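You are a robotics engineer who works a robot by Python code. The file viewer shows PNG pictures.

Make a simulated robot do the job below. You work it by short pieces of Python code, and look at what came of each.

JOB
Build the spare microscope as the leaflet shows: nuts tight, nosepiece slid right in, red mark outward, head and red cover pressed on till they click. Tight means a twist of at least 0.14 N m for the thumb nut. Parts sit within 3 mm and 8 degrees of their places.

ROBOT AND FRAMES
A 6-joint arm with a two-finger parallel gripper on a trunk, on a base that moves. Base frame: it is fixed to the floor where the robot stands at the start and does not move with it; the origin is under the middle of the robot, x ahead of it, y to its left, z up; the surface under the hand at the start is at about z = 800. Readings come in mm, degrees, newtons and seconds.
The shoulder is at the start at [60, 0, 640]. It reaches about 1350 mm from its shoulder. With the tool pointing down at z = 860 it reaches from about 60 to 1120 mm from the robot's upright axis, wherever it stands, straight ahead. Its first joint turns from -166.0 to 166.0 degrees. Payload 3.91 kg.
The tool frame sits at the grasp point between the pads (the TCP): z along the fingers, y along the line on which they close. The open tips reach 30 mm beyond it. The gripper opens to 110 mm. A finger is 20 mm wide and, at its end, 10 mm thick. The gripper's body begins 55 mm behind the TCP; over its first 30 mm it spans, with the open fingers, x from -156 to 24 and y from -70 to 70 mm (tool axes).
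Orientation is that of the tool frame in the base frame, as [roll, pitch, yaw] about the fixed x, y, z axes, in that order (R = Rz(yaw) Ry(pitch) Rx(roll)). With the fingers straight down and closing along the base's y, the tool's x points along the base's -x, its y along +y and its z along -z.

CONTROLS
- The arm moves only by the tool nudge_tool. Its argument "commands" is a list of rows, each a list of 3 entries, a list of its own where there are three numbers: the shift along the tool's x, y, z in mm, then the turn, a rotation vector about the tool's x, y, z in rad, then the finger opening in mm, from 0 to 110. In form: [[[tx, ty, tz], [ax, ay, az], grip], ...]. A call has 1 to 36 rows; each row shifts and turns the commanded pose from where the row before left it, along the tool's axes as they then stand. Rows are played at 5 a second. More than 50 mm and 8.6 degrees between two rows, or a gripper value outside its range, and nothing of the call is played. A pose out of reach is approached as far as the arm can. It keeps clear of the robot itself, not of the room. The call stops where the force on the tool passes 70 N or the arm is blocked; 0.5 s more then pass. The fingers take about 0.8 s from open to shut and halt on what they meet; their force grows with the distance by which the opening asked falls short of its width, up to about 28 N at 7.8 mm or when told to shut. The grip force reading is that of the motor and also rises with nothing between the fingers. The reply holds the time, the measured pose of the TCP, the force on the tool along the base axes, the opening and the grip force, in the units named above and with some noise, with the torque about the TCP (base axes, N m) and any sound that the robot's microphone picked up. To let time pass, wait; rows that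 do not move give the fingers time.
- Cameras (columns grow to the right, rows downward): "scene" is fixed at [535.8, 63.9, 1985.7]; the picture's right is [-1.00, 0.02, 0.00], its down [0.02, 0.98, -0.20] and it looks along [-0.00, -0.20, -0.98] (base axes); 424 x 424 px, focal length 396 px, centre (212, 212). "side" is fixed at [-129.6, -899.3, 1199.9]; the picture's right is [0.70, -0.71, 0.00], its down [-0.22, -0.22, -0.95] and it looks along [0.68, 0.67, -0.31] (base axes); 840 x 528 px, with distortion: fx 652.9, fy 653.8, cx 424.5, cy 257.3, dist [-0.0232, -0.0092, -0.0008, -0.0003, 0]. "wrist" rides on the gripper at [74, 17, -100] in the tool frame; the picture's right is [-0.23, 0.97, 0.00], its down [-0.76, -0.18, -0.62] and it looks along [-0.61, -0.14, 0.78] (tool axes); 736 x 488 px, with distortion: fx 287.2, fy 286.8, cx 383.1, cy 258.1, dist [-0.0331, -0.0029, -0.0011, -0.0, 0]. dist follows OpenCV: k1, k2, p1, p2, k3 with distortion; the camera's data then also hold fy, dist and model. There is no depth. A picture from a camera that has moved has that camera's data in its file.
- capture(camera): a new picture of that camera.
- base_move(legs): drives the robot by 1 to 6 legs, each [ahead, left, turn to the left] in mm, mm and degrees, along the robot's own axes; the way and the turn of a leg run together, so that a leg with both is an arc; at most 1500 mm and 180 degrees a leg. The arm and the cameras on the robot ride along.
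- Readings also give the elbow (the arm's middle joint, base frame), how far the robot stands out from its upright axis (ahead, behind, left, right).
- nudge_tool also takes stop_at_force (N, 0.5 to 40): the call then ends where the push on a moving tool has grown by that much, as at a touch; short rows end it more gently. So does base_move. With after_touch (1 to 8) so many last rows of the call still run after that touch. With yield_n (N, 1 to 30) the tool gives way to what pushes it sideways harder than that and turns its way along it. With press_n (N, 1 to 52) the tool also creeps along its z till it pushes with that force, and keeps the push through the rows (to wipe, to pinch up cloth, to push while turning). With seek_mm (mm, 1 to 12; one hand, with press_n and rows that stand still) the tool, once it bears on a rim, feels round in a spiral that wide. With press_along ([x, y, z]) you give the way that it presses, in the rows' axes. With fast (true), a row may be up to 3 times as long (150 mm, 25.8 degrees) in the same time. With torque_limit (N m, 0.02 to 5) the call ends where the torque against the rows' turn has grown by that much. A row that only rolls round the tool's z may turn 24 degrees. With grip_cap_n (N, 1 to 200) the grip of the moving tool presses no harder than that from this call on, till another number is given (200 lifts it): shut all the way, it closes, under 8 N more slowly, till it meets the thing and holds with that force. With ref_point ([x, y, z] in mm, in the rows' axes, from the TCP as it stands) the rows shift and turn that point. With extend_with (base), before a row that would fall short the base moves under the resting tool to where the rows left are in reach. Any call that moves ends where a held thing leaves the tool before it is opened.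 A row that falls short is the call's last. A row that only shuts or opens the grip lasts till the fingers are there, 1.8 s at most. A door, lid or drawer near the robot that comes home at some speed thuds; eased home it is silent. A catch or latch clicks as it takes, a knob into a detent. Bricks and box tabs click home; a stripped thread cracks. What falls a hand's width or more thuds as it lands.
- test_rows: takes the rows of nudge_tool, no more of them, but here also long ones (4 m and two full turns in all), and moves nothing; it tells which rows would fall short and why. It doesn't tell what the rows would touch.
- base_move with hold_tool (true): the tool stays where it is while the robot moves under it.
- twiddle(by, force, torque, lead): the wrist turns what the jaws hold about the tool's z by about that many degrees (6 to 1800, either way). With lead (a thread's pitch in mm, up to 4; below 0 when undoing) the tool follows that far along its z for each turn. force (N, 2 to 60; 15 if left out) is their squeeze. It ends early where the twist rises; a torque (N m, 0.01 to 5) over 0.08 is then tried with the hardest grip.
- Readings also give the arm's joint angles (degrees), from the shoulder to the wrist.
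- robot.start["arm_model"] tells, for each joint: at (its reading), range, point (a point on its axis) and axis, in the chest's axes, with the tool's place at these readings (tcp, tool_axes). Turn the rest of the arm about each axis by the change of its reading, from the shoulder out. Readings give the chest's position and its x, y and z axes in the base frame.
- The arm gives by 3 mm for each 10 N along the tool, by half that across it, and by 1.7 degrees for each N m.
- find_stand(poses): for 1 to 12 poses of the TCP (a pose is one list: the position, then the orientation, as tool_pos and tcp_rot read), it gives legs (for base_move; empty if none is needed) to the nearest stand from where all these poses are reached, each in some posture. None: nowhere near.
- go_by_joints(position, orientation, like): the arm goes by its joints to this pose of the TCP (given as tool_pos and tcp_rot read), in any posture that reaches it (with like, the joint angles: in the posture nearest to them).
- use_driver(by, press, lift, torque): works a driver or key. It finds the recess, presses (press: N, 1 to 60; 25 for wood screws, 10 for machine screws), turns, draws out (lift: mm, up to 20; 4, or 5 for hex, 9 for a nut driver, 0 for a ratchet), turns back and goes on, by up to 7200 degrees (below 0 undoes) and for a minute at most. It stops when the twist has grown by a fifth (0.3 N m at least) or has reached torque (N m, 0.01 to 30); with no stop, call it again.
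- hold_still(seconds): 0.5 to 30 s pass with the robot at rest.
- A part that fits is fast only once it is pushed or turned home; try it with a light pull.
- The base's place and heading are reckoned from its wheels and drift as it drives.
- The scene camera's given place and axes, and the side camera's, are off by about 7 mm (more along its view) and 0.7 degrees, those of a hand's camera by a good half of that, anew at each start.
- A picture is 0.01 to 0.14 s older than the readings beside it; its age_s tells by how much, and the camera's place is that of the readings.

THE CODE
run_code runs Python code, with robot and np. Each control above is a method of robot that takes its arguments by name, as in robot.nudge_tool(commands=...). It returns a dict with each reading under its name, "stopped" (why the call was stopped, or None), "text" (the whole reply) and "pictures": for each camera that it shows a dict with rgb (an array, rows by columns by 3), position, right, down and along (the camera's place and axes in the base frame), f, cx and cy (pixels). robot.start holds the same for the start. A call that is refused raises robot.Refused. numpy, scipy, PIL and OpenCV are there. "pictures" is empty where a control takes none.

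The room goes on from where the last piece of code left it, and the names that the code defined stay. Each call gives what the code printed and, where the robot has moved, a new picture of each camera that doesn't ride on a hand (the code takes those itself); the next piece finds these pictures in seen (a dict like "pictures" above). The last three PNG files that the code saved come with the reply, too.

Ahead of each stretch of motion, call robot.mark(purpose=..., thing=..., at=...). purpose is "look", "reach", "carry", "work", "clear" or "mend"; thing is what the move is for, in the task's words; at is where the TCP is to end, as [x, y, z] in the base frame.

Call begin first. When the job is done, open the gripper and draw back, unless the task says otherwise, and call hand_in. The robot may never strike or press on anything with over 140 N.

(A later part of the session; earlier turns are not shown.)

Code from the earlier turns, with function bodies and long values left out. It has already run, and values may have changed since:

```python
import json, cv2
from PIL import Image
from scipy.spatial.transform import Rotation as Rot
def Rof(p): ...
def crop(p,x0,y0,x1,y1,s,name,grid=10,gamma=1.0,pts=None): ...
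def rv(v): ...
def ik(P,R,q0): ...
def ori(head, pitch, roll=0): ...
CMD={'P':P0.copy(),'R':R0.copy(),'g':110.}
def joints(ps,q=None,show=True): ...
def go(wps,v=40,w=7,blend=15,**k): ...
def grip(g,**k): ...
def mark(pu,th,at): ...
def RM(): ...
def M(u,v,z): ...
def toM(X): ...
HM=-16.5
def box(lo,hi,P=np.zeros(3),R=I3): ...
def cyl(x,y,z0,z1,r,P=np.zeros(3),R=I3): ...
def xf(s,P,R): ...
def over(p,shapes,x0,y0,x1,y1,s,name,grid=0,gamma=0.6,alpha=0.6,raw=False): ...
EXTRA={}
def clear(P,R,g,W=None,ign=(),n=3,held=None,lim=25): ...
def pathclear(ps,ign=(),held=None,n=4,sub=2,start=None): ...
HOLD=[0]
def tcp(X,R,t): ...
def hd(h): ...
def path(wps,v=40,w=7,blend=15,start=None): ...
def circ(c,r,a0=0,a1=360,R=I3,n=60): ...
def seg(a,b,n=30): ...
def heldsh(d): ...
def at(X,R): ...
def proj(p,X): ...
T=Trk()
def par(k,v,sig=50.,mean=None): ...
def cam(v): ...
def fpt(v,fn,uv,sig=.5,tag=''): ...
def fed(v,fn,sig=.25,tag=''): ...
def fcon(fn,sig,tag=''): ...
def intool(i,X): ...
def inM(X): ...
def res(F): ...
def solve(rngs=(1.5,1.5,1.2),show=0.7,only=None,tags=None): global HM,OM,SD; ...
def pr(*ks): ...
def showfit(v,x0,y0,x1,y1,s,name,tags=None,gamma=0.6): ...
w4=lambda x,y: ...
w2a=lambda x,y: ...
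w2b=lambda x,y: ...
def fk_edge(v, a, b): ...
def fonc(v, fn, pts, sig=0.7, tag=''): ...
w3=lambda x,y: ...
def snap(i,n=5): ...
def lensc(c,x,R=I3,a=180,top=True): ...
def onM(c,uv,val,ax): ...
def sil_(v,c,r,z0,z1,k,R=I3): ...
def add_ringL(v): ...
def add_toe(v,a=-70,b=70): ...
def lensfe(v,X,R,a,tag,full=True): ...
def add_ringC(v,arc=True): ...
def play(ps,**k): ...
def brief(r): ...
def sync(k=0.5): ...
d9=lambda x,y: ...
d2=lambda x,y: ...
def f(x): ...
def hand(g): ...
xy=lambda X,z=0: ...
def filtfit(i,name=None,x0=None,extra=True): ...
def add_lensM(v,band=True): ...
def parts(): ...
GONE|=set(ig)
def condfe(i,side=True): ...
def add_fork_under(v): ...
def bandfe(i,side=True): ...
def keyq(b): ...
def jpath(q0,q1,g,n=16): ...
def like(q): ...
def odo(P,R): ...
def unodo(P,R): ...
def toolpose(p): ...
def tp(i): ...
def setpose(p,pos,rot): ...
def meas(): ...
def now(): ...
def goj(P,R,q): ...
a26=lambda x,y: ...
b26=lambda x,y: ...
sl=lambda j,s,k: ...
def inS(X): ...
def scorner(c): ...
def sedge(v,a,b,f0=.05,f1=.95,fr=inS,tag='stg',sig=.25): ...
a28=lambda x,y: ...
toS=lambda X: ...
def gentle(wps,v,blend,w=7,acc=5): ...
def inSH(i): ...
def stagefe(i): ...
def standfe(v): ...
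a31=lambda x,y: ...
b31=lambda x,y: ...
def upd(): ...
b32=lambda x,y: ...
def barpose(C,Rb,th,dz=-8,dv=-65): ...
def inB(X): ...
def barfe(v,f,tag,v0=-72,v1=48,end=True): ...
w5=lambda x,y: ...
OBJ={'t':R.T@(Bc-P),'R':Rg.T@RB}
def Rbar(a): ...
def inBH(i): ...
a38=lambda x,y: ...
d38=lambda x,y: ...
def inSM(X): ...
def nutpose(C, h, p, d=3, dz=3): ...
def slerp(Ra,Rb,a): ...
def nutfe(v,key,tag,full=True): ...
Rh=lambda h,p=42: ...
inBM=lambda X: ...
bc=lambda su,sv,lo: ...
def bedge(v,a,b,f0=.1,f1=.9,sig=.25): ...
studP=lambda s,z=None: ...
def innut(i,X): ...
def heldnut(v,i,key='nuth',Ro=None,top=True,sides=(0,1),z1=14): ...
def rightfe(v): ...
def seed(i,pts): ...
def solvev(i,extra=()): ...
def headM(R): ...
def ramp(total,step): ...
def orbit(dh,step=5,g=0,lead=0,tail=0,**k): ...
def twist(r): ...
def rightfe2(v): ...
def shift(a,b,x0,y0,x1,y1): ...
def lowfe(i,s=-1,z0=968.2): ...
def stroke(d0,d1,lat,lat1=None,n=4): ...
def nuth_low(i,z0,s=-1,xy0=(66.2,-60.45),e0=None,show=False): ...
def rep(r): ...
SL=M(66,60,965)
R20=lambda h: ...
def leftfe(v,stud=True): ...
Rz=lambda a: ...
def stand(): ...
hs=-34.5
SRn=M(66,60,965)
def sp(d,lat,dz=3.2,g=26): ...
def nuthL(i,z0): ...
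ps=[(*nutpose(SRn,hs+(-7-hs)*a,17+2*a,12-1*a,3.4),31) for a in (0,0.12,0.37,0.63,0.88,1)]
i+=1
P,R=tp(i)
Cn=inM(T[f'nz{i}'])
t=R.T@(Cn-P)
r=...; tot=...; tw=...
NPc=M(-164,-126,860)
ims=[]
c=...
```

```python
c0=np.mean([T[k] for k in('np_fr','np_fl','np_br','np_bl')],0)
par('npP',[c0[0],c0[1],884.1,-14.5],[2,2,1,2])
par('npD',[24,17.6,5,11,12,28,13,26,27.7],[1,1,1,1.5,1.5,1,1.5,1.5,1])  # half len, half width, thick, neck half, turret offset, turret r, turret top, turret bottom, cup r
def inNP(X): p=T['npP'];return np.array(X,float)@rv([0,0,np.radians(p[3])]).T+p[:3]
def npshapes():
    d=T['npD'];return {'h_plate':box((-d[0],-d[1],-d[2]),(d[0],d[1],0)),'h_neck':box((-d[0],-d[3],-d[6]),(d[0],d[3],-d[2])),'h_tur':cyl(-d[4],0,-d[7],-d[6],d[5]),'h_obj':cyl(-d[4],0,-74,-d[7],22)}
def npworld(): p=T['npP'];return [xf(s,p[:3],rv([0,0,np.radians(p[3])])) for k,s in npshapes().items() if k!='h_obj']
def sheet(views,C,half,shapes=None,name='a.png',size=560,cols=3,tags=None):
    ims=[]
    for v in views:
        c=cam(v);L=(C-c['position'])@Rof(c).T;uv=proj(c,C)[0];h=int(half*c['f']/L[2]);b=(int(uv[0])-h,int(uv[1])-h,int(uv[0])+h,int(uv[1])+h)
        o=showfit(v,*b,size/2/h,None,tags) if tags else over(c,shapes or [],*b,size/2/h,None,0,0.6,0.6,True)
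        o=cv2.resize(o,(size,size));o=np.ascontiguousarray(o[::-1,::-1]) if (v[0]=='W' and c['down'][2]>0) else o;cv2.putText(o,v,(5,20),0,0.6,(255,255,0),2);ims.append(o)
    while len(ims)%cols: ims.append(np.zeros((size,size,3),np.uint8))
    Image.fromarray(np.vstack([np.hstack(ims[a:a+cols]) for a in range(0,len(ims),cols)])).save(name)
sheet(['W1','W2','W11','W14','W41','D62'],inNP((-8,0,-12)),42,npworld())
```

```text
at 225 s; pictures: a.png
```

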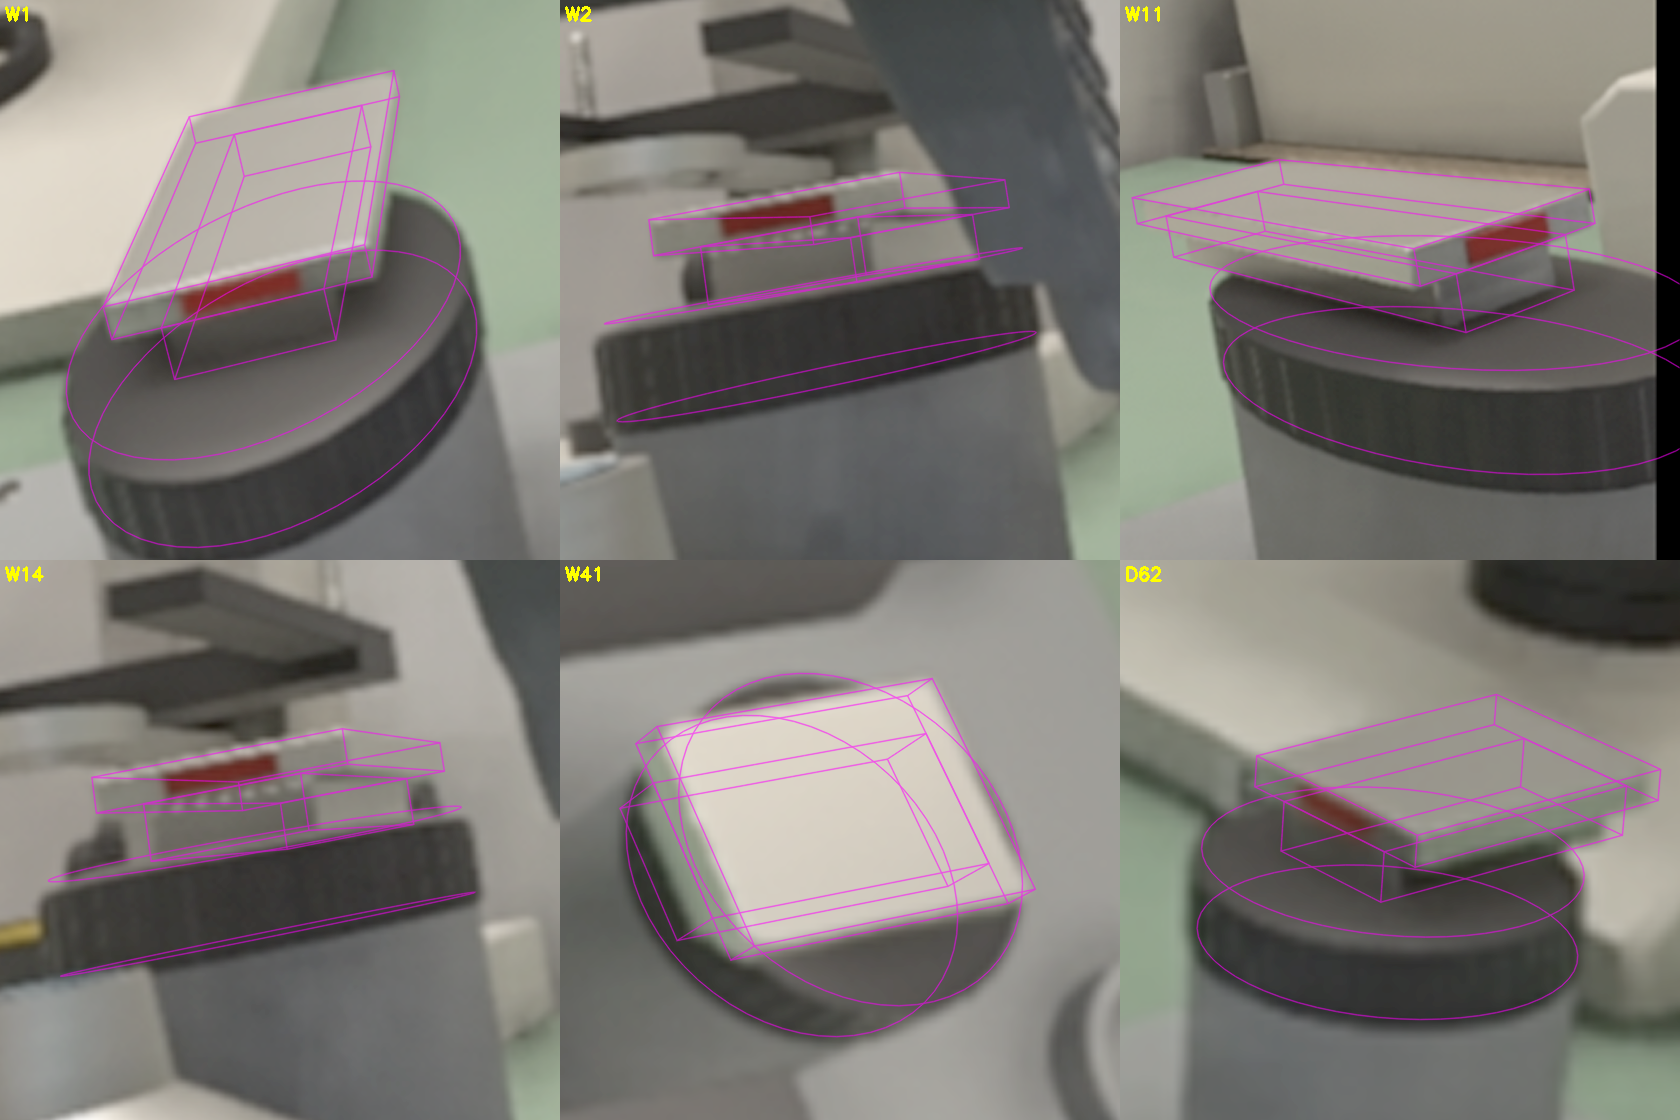

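```python
T['npD'][:]=[24,17.4,5,11,12,28.7,15,27.7,28.2]
pc=lambda su,sv,lo:np.array([su*T['npD'][0],sv*T['npD'][1],-lo*T['npD'][2]])
def pedge(v,a,b,f=inNP,f0=.1,f1=.9,tag='np'): fed(v,lambda:f(seg(pc(*a)+(pc(*b)-pc(*a))*f0,pc(*a)+(pc(*b)-pc(*a))*f1)),tag=tag)
def turfe(v,f=inNP,sides=(0,1),top=True,bot=True,cup=True,tag='np',w=65):
    d=lambda:T['npD'];c=cam(v);o=f((-d()[4],0,-20));ex=f((1-d()[4],0,-20))-o;ey=f((-d()[4],1,-20))-o;e=c['position']-o;a=np.degrees(np.arctan2(e@ey,e@ex))
    if top: fed(v,lambda:f(circ((-d()[4],0,-d()[6]),d()[5],a-w,a+w)),.4,tag=tag)
    if bot: fed(v,lambda:f(circ((-d()[4],0,-d()[7]),d()[5],a-w,a+w)),tag=tag)
    for k in sides:
        fed(v,lambda k=k:sil_(v,f((-d()[4],0,0)),d()[5],-d()[7]+1.5,-d()[6]-1.5,k),tag=tag)
        if cup: fed(v,lambda k=k:sil_(v,f((-d()[4],0,0)),d()[8],-50,-33,k),tag=tag)
for v in ('W1','D62'): turfe(v)
turfe('W2',sides=(0,1),cup=False);turfe('W14',cup=False,w=40);turfe('W11',sides=(),w=40)
for a,b in (((1,1,0),(1,-1,0)),((1,1,0),(-1,1,0)),((-1,1,1),(-1,-1,1)),((1,-1,1),(-1,-1,1))): pedge('W1',a,b)
for v in('W2','W14','W12'):
    for a,b in (((-1,1,0),(-1,1,1)),((-1,-1,0),(-1,-1,1))): pedge(v,a,b)
for a,b in (((1,1,0),(1,1,1)),((-1,-1,0),(-1,-1,1)),((1,1,1),(-1,1,1)),((1,-1,0),(-1,-1,0))): pedge('W11',a,b)
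for a,b in (((1,1,0),(1,-1,0)),((1,1,0),(-1,1,0)),((-1,1,0),(-1,-1,0)),((1,-1,0),(-1,-1,0))): pedge('W41',a,b)
for a,b in (((1,-1,0),(-1,-1,0)),((1,-1,1),(-1,-1,1)),((-1,1,0),(-1,-1,0)),((1,-1,0),(1,-1,1))): pedge('D62',a,b)
solve((2.5,2,1.5,1.2),only=['npP','npD','e14'],tags='np');pr('npP','npD','e14');print(toM(T['npP'][:3]),T['slot'])
sheet(['W1','W2','W11','W14','W41','D62'],inNP((-8,0,-12)),42,npworld())
```

```text
[('W1', 'np', 0.8), ('W11', 'np', 1.8), ('D62', 'np', 0.8)]
npP [ 548.86 -479.52  883.91  -14.68] +- [0.07 0.05 0.05 0.18]
npD [23.79 17.7   5.27 11.   12.87 29.17 14.46 27.22 28.26] +- [0.07 0.04 0.08 1.5  0.1  0.04 0.08 0.07 0.06]
e14 [ 0.39  0.03  0.29 -0.02 -0.01 -0.  ] +- [0.44 0.14 0.14 0.12 0.12 0.12]
[-150.44 -127.02  883.91] [ -31.82   17.93   12.32 1063.77 1071.81 1059.37   26.73]
at 225 s; pictures: a.png
```

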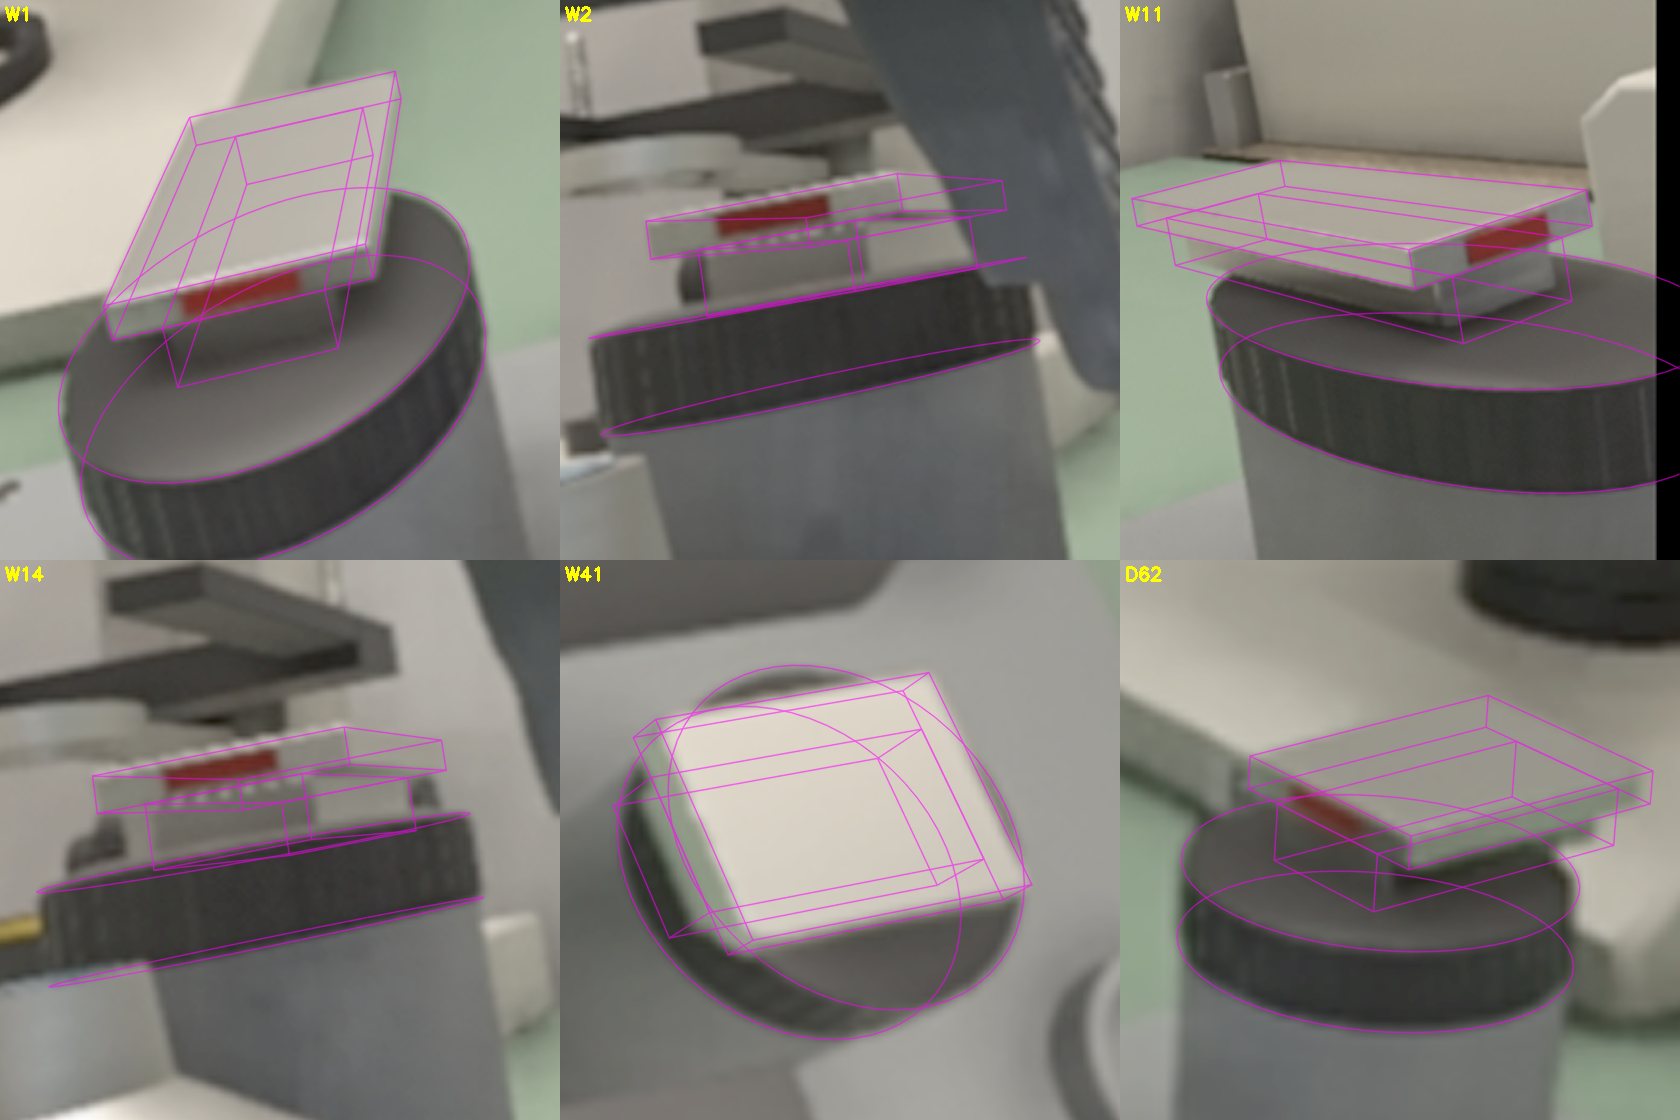

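```python
EXTRA['nutL']=cyl(SL[0],SL[1],965,980.5,11.1)
HN=T['npP'][3];Rg=ori(HN,66,0);Ct=inNP((-T['npD'][4],0,0))
Pg=tcp([*(Ct+hd(HN)*8)[:2],862.3],Rg,(-10,0,30))
Rnp=rv([0,0,np.radians(HN)]);tN=Rg.T@(T['npP'][:3]-Pg);RN=Rg.T@Rnp;print(tN)
print(clear(Pg,Rg,74,None,[],6),ik(Pg,Rg,np.array([10,0,110,0,40,0.]))[0].round(0))
Rp=ori(HM,66,0);H_={k:xf(s,tN,RN) for k,s in npshapes().items()}
for u in (-62,-21):
    Pp=tcp(M(u,0,1070.4),Rp,tN);print(u,clear(Pp,Rp,58,None,[],6),ik(Pp,Rp,np.array([0,0,80,0,60,0.]))[0].round(0))
P0,R0=CMD['P'].copy(),CMD['R'].copy();HOLD[0]=0;st=(P0,R0,34);Ppre=Pg-Rg[:,2]*34
wps=[(P0-hd(HM-26)*60+[0,0,16],R0,34),(M(-130,105,1005),Rh(-18,36),50),(M(-215,0,985),Rh(-5,58),72),(Ppre-Rg[:,2]*35,Rg,78),(Ppre,Rg,78)]
ps=path(wps,36,6.5,30,st)
print(pathclear(ps,ign=['Mh_bar','stageM','studL'],n=8,start=st),pathclear(ps,ign=['Mh_bar','Mh_p1','nutL','studL'],n=8,start=st));print(joints(ps).round(0))
```

```text
[-23.24   0.    12.24]
[(8.9, 'tip+', 'turret'), (9.0, 'tip+', 'npcup'), (9.1, 'tip-', 'npcup'), (9.1, 'tip-', 'turret'), (16.8, 'fin+', 'turret'), (16.9, 'fin-', 'turret')] [  9.  -8. 119.  -3.  44.   7.]
-62 [] [-2.  1. 91. -8. 65. 20.]
-21 [(3.0, 'tip+', 'railL'), (3.0, 'tip-', 'railR'), (4.2, 'tip+', 'arm'), (4.2, 'tip-', 'arm'), (6.3, 'fin+', 'arm'), (6.3, 'fin-', 'arm')] [-1.  5. 86. -7. 66. 18.]
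[(3.7, 'tip+', 'nutL', 0), (5.2, 'tip-', 'Mh_p1', 0), (7.6, 'tip-', 'nutL', 0), (14.0, 'fin-', 'Mh_p1', 0), (15.7, 'fin+', 'nutL', 0), (17.8, 'fin-', 'nutL', 0), (21.6, 'tip+', 'np', 15), (21.8, 'tip-', 'np', 15)] [(12.8, 'tip-', 'stageM', 0), (13.2, 'tip+', 'stageM', 0), (21.3, 'rail', 'leaflet', 0), (21.6, 'tip+', 'np', 15), (21.8, 'tip-', 'np', 15), (22.1, 'fin-', 'stageM', 0), (22.7, 'tip+', 'turret', 15), (22.8, 'tip-', 'turret', 15)]
n 16 end [  9. -10. 118.  -3.  48.   7.] min [-20. -12.  96. -79.  48.   7.] max [  9.  14. 118.  -3.  58. 102.] step [ 5.  3.  3. 10.  2. 11.]
[[-14.  14.  96. -79.  56. 102.]
 [-16.  12.  97. -79.  58. 102.]
 [-17.  10. 100. -76.  58. 100.]
 [-19.   6. 102. -71.  55.  95.]
 [-20.   3. 104. -65.  54.  90.]
 [-20.  -0. 107. -58.  52.  84.]
 [-19.  -4. 109. -50.  50.  75.]
 [-16.  -6. 111. -41.  49.  64.]
 [-13.  -9. 112. -31.  49.  53.]
 [-10. -11. 114. -22.  50.  41.]
 [ -5. -12. 115. -16.  50.  32.]
 [ -0. -12. 116. -11.  50.  23.]
 [  4. -12. 116.  -7.  51.  15.]
 [  8. -12. 117.  -3.  51.   8.]
 [  9. -11. 117.  -3.  49.   7.]
 [  9. -10. 118.  -3.  48.   7.]]
at 225 s; pictures: none, as the robot has not moved
```

```python
mark('clear','second thumb nut',wps[0][0])
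r=grip(34)
mark('reach','nosepiece',Pg)
r=play(ps)
snap(77)
crop(W77,0,0,736,488,1.6,'a.png',0,0.7)
over(cam('W77'),npworld(),290,100,470,260,8,'b.png',10,0.7,0.5,True)
crop(D77,570,170,690,250,10,'c.png',0,0.7)
print('stand shift',shift(D42,D77,640,105,690,180))
```

```text
t 226.2 pos [800.0, -351.5, 987.4] rot [178.8, 70.8, 132.7] F [0.6, -0.9, 0.4] M [0.03, 0.0, -0.04] open 34.6 gf 0.0
    ['mean force: [0.12, 0.37, -0.06]']
    err [ 1.09 -1.41  0.67] [-0.22 -0.08 -0.15]
t 230.6 pos [511.9, -468.7, 916.4] rot [-179.4, 24.4, 165.2] F [-0.1, 0.6, 0.2] M [-0.03, 0.03, 0.01] open 78.3 gf 0.1
    err [-0.53  2.38  0.1 ] [-0.63 -0.25 -0.6 ]
stand shift (array([0.2 , 0.05], dtype=float32), 0.992)
at 231 s; pictures: scene, side, a.png, b.png, c.png
```

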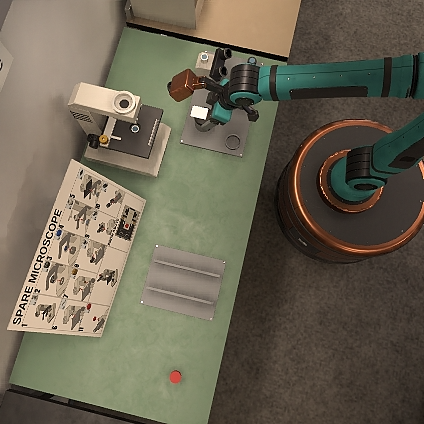

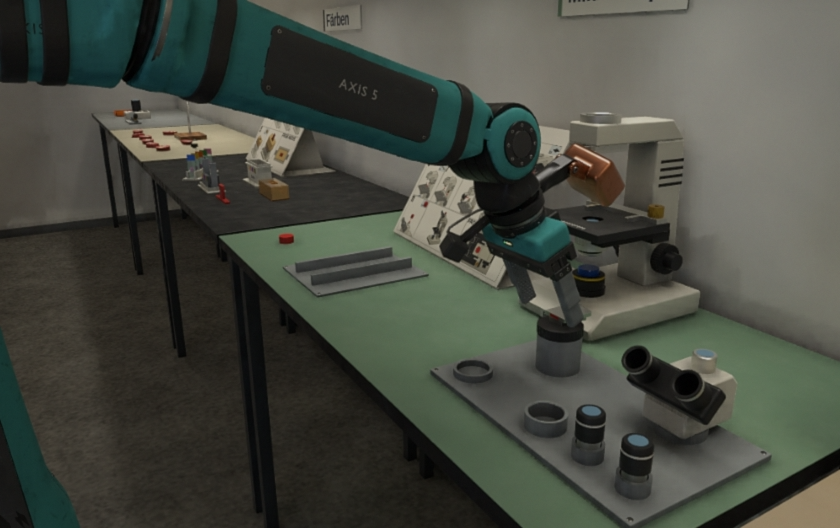

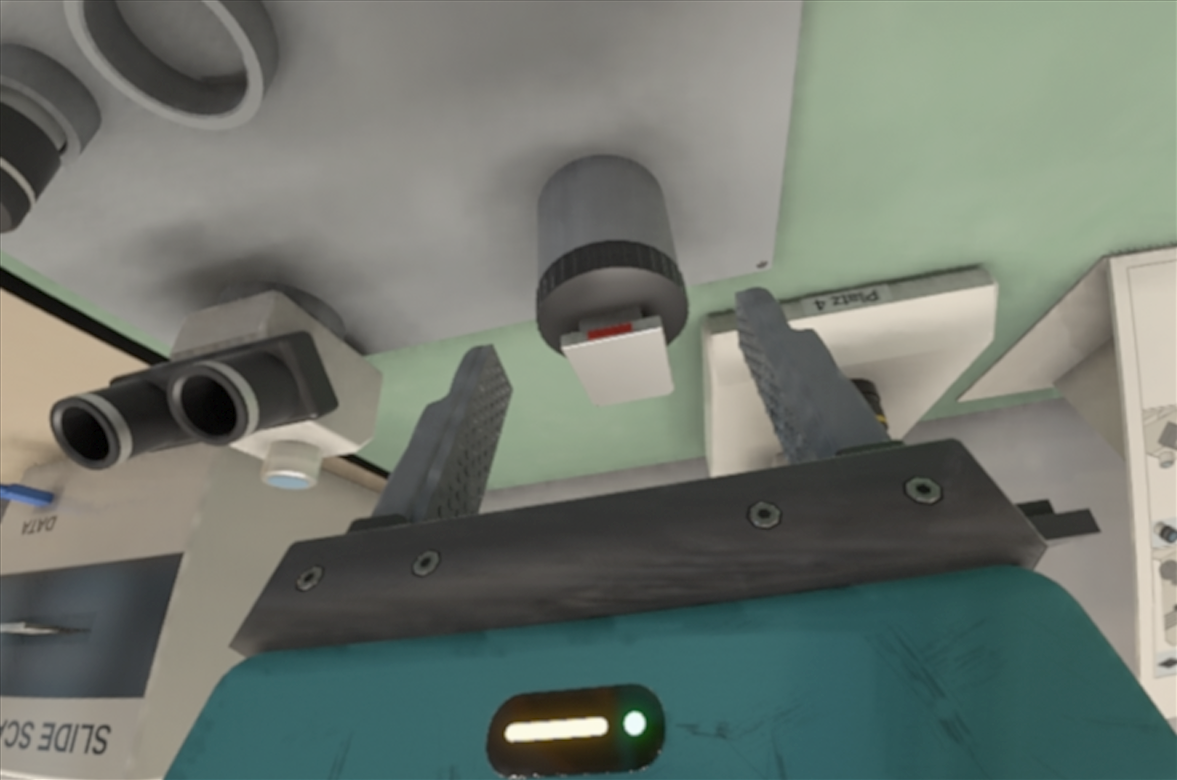

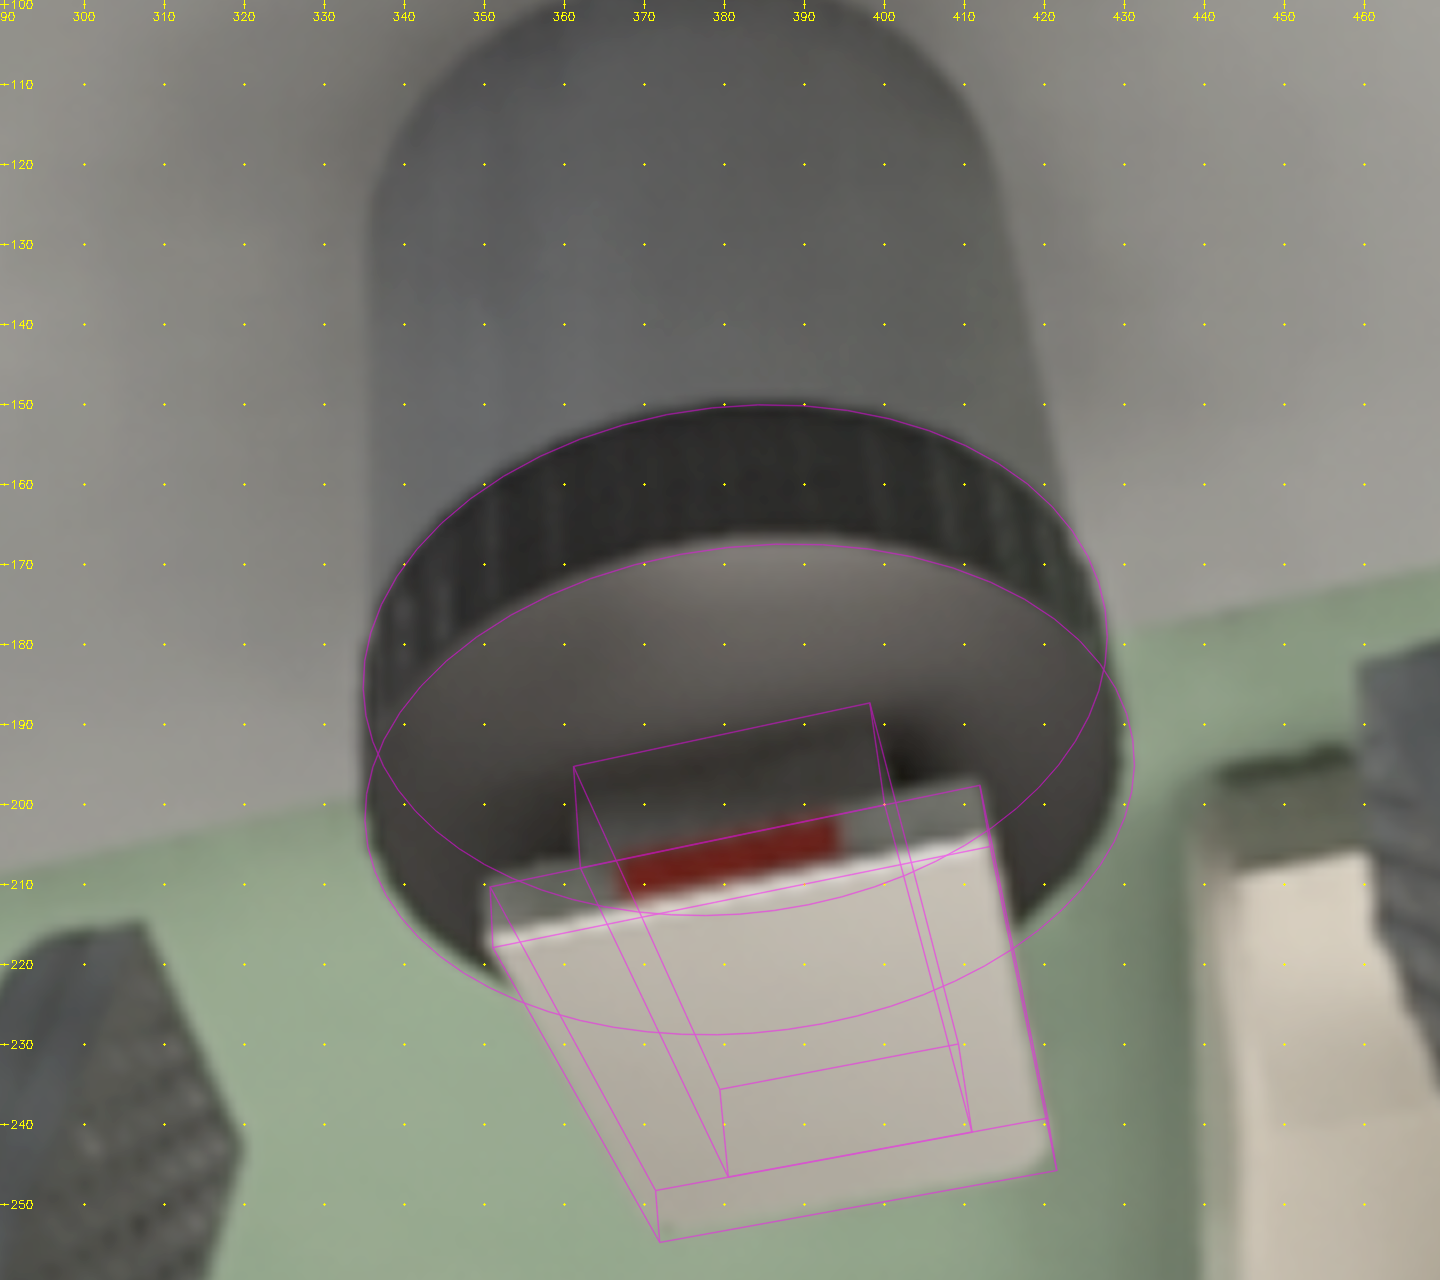

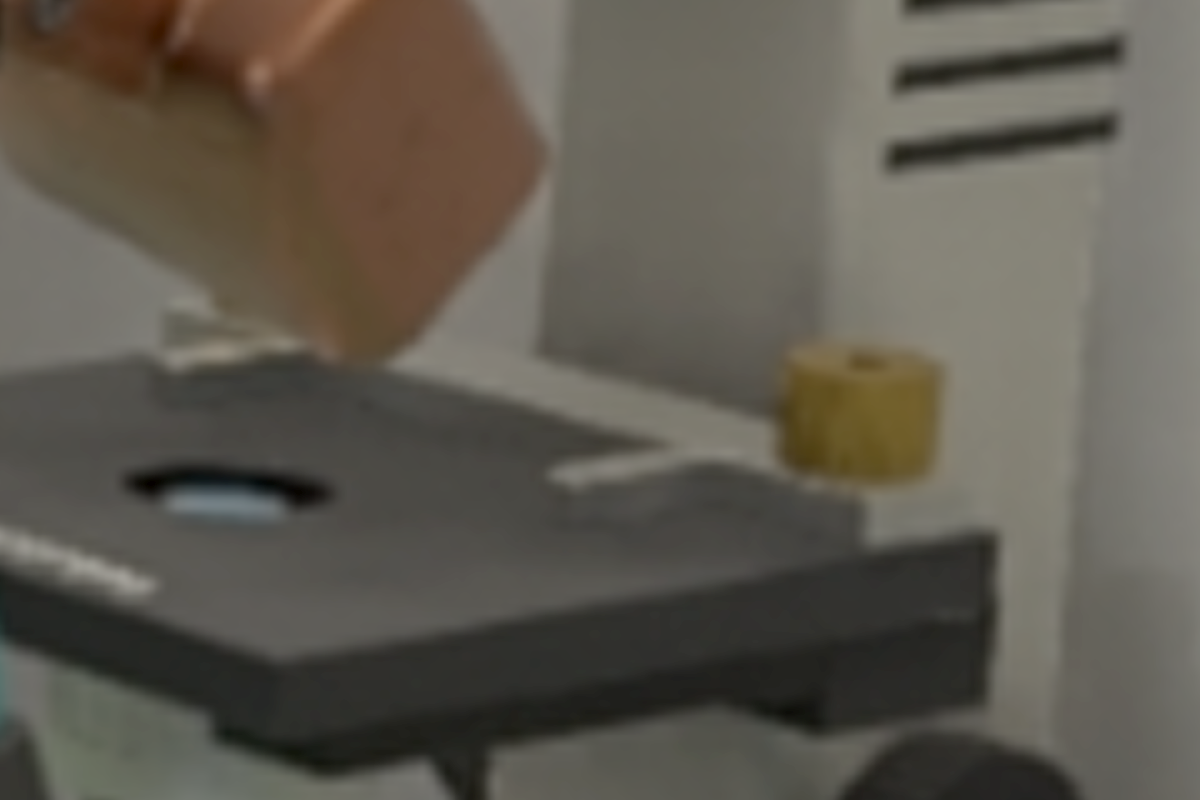

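```python
def npfe(v,f=inNP,tag='np',cup=True,sides=(0,1),w=65):
    turfe(v,f,sides=sides,cup=cup,tag=tag,w=w)
    for a,b in (((1,1,0),(1,-1,0)),((1,1,0),(-1,1,0)),((1,-1,0),(-1,-1,0))): pedge(v,a,b,f,tag=tag)
    pedge(v,(-1,1,1),(-1,-1,1),f,.03,.2,tag);pedge(v,(-1,1,1),(-1,-1,1),f,.8,.97,tag)
npfe('W77');solve((2.5,2,1.5,1.2),only=['npP','npD','e14','e77'],tags='np');pr('npP','npD','e77')
CMD['P'],CMD['R']=tp(77)
HN=T['npP'][3];Rg=ori(HN,66,0);Ct=inNP((-T['npD'][4],0,0))
Pg=tcp([*(Ct+hd(HN)*8.5)[:2],862.0],Rg,(-10,0,30))
r=play(gentle([(Pg,Rg,72)],14,10),stop_at_force=6)
snap(78,4);tp(78);T['e78'][:]=T['e77'];npfe('W78');solve((4,3,2,1.5),only=['e78'],tags='np');pr('e78')
P,R=tp(78);print('off',(P-Pg)@RM(),np.degrees(Rot.from_matrix(R@Rg.T).as_rotvec())@RM())
showfit('W78',280,130,490,310,7,'a.png')
```

```text
[('W11', 'np', 2.3), ('D62', 'np', 0.9)]
npP [ 548.94 -479.55  883.9   -14.73] +- [0.06 0.04 0.05 0.14]
npD [23.87 17.72  5.33 11.   12.94 29.17 14.45 27.2  28.24] +- [0.06 0.03 0.07 1.5  0.09 0.04 0.08 0.07 0.05]
e77 [-0.06  0.29  0.81  0.03  0.02  0.02] +- [0.18 0.11 0.17 0.11 0.11 0.12]
t 232.6 pos [527.3, -475.7, 883.9] rot [-179.8, 24.2, 165.1] F [0.1, -0.8, 0.3] M [0.01, -0.02, 0.02] open 72.3 gf 0.0
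    err [ 0.95 -1.06 -1.04] [-0.23 -0.15 -0.49]
[('W1', 'np', 1.3), ('W11', 'np', 2.8), ('D62', 'np', 1.1)]
e78 [-0.68 -0.35  1.38  0.02  0.04  0.01] +- [0.11 0.06 0.09 0.1  0.1  0.11]
off [ 0.49 -1.25  0.94] [-0.05 -0.24 -0.5 ]
at 233 s; pictures: scene, side, a.png
```

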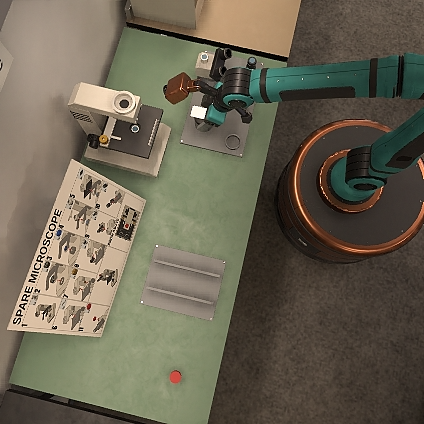

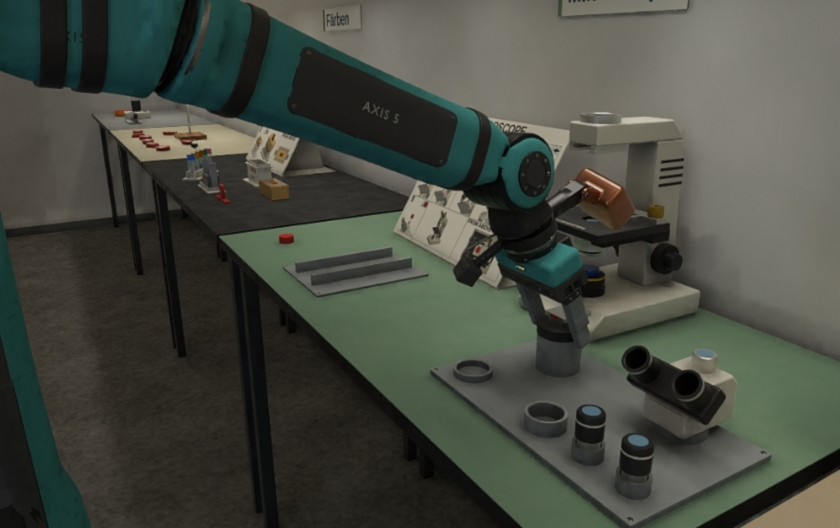

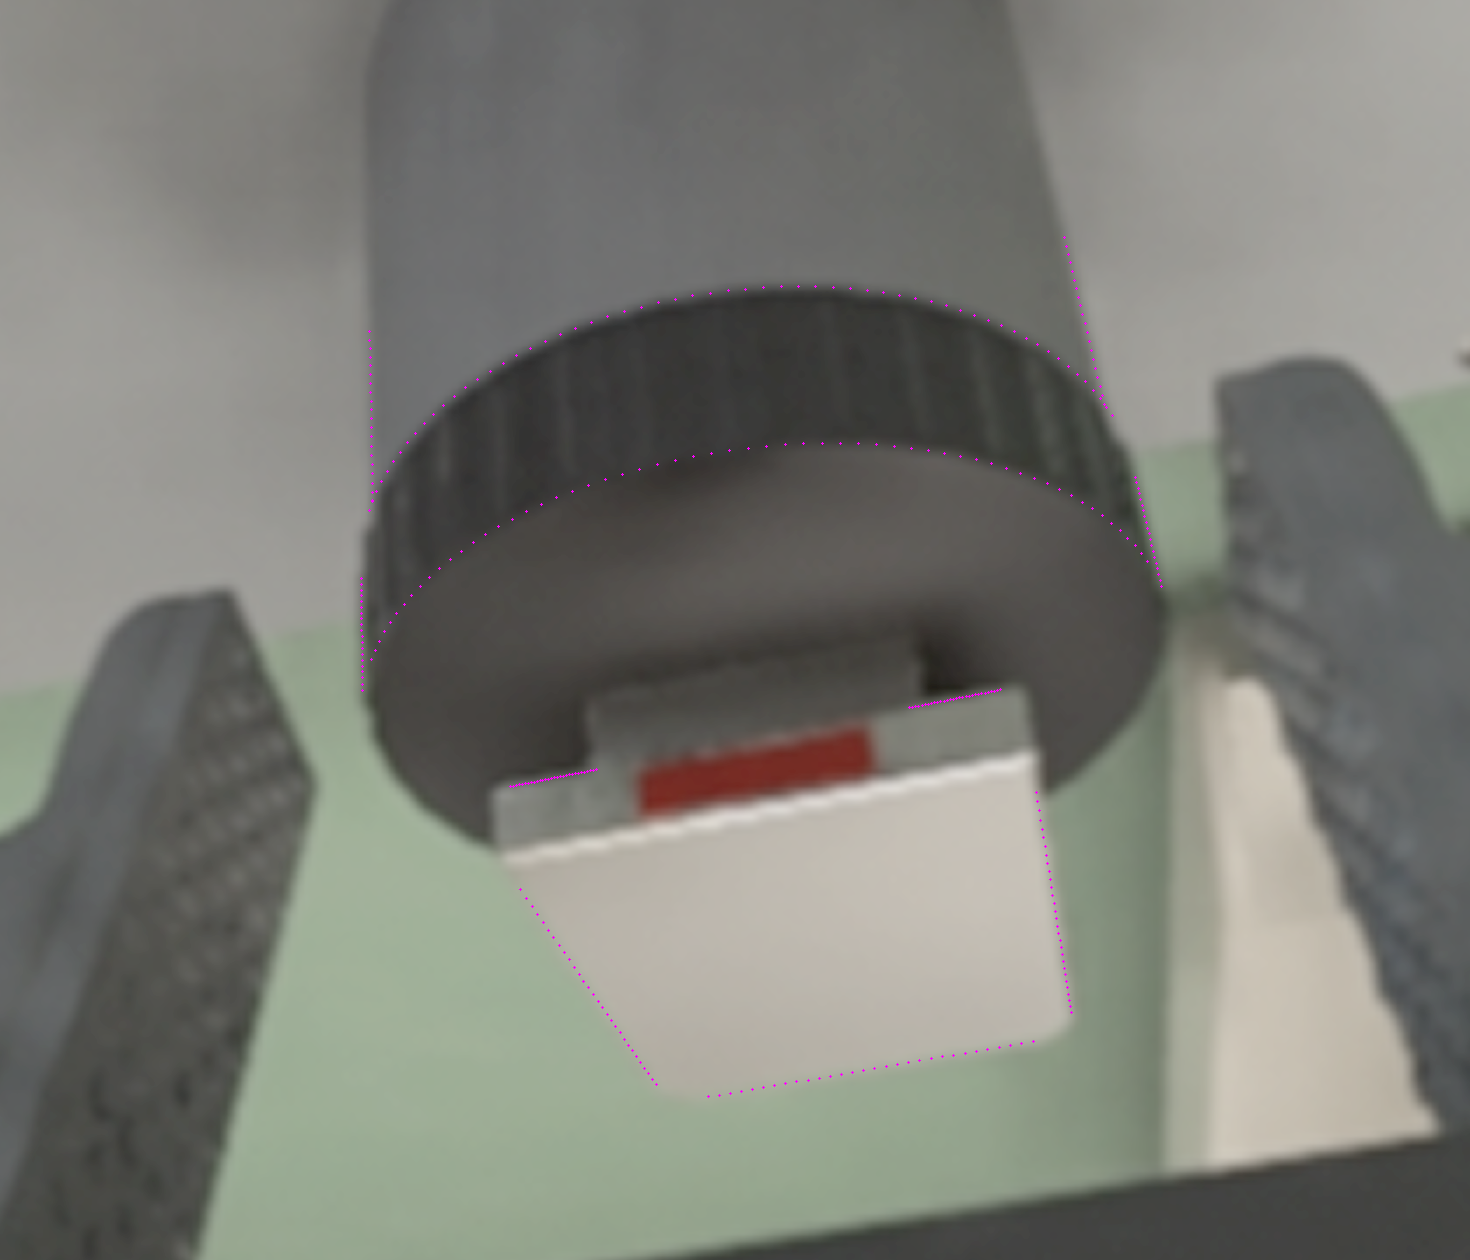

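```python
CMD['P'],CMD['R']=P,R
r=play([(Pg,Rg,66),(Pg,Rg,0)],grip_cap_n=24);HOLD[0]=58
GONE|={'np','turret'}
tN=Rg.T@(T['npP'][:3]-Pg);OBJ['t']=tN;OBJ['R']=Rg.T@rv([0,0,np.radians(HN)])
mark('carry','nosepiece',tcp(M(-21,0,1070.4),Rp,tN))
r=go([(Pg+[0,0,12],Rg,0)],v=4,stop_at_force=9)
snap(79,3)
Image.fromarray(np.hstack([crop(W78,290,110,480,310,4.5,None,0,0.7),crop(W79,290,110,480,310,4.5,None,0,0.7)])).save('a.png')
```

```text
t 233.9 pos [526.9, -474.4, 884.4] rot [179.8, 23.5, 165.7] F [0.4, -0.2, -0.6] M [-0.04, -0.03, 0.01] open 57.5 gf 22.7
    err [ 0.56  0.24 -0.54] [0.3  0.44 0.27]
t 235.3 pos [527.0, -474.8, 895.5] rot [179.8, 23.5, 165.7] F [0.7, 0.3, -2.4] M [0.02, 0.06, 0.02] open 57.5 gf 22.0
    err [ 0.66 -0.16 -1.44] [0.3  0.44 0.27]
at 235 s; pictures: scene, side, a.png
```

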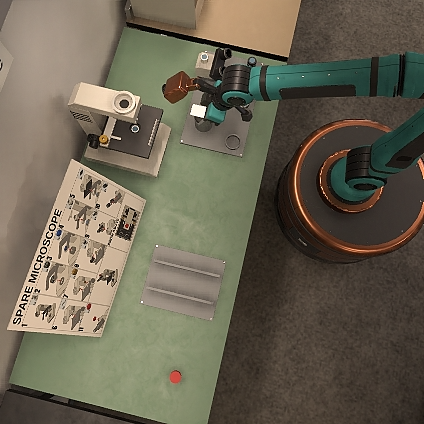

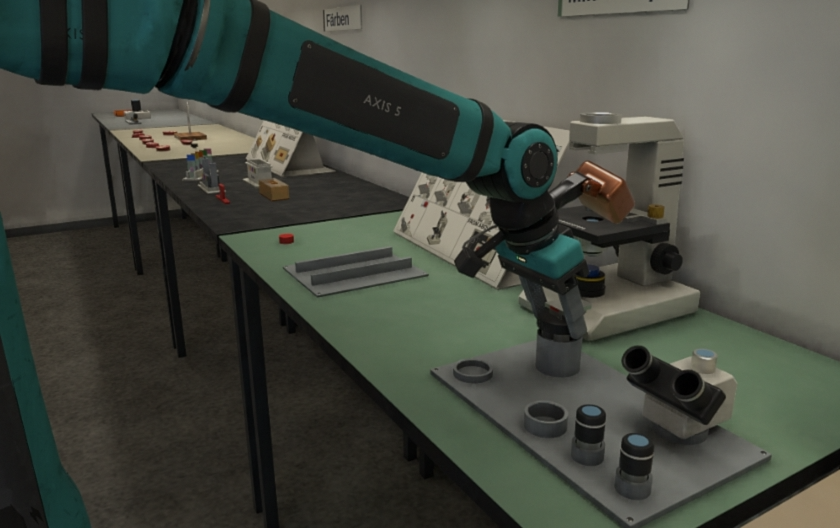

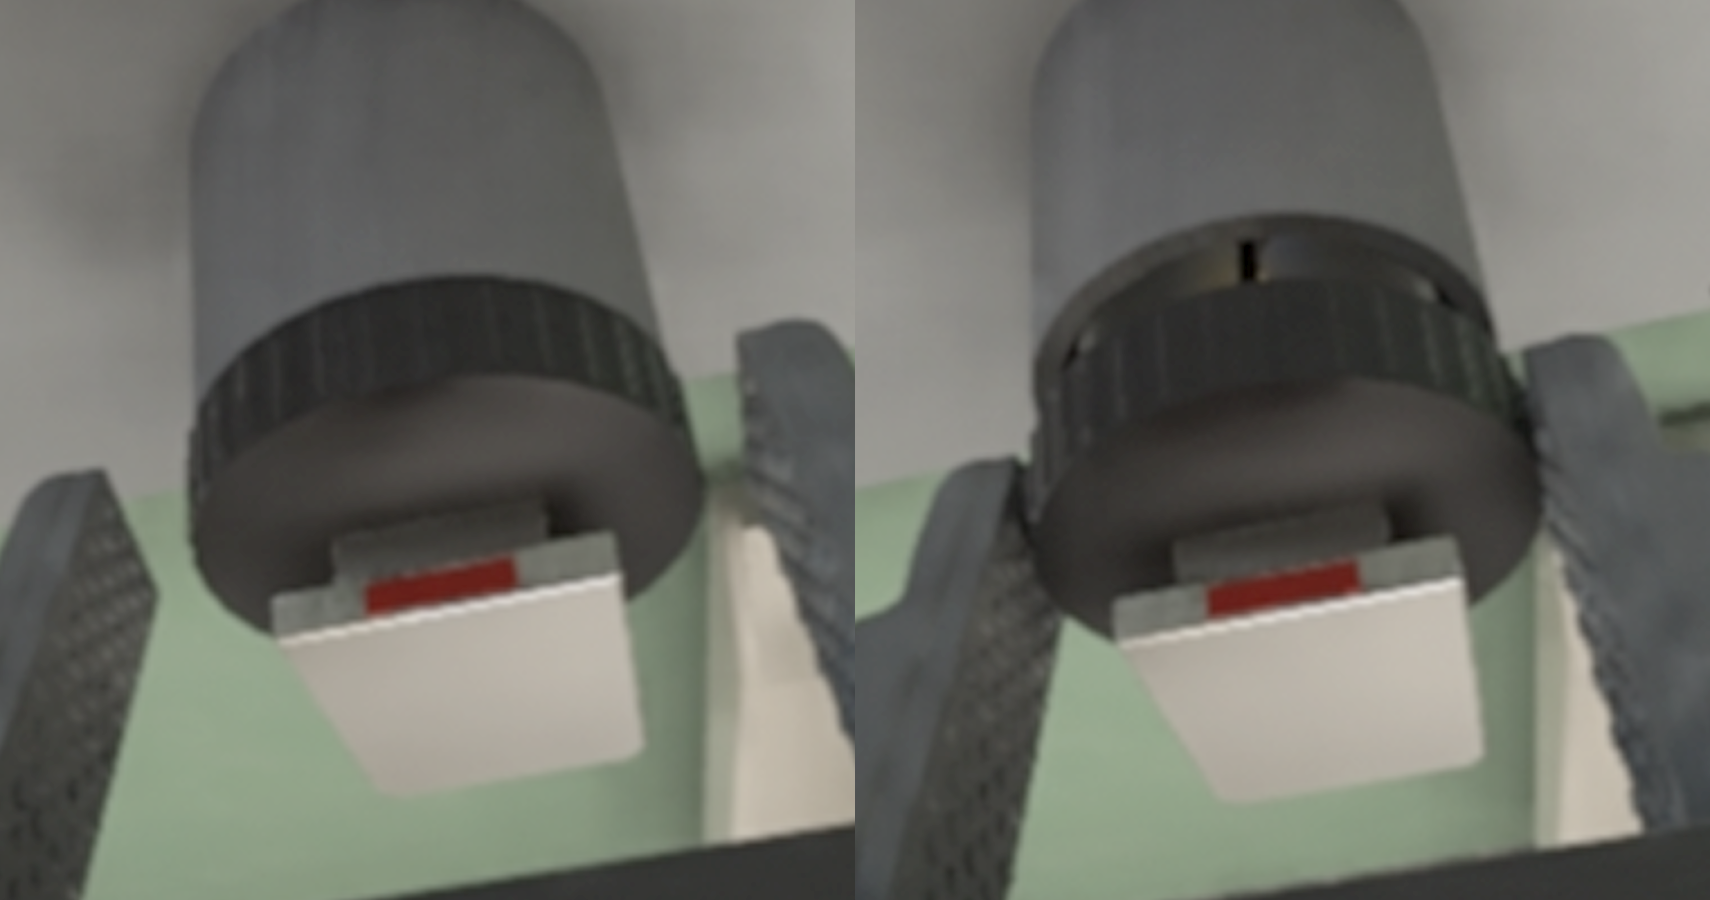

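```python
Rp=RM()@OBJ['R'].T
wps=[(Pg+[0,0,95],Rg,0),(at(M(-125,-70,1050),Rp),Rp,0),(at(M(-90,0,1070),Rp),Rp,0),(at(M(-66,0,1070.2),Rp),Rp,0)]
ps=gentle(wps,26,25)
pc_=pathclear(ps,ign=['npcup','tray'],held=heldsh(npshapes()),n=6);print(pc_);joints(ps)
print([ (p[0]-Pg).round(0) for p in ps[:6]])
if pc_[0][0]>7:
    r=play(ps)
    snap(80)
    crop(W80,0,0,736,488,1.6,'a.png',0,0.7)
    P,R=tp(80);S_=stand()
    sh=[xf(s,P,R) for s in heldsh(npshapes()).values()]+[S_['arm'],S_['railL'],S_['railR']]
    over(cam('W80'),sh,310,200,470,320,10,'b.png',10,0.7,0.3,True)
    over(cam('D80'),sh,520,100,640,200,10,'c.png',10,0.7,0.3,True)
```

```text
[(11.1, 'h_plate', 'arm', 14), (11.1, 'h_plate', 'railL', 14), (11.1, 'h_plate', 'railR', 14), (11.5, 'h_neck', 'railL', 14), (11.5, 'h_neck', 'railR', 14), (12.5, 'h_neck', 'arm', 14)]
n 15 end [-2.  1. 91. -8. 65. 20.] min [-3. -9. 91. -8. 46.  7.] max [  9.   1. 118.  -3.  65.  20.] step [2. 2. 3. 1. 3. 2.]
[array([-0.,  0., 16.]), array([-0.,  0., 26.]), array([-0.,  0., 42.]), array([ 0.,  0., 61.]), array([ 1.,  1., 87.]), array([  8.,   9., 108.])]
t 238.6 pos [643.3, -373.3, 1068.8] rot [179.8, 23.7, 164.6] F [0.1, 0.5, -2.3] M [-0.01, 0.04, 0.02] open 57.5 gf 21.9
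    err [ 1.03  1.53 -2.44] [0.26 0.24 0.49]
at 239 s; pictures: scene, side, a.png, b.png, c.png
```

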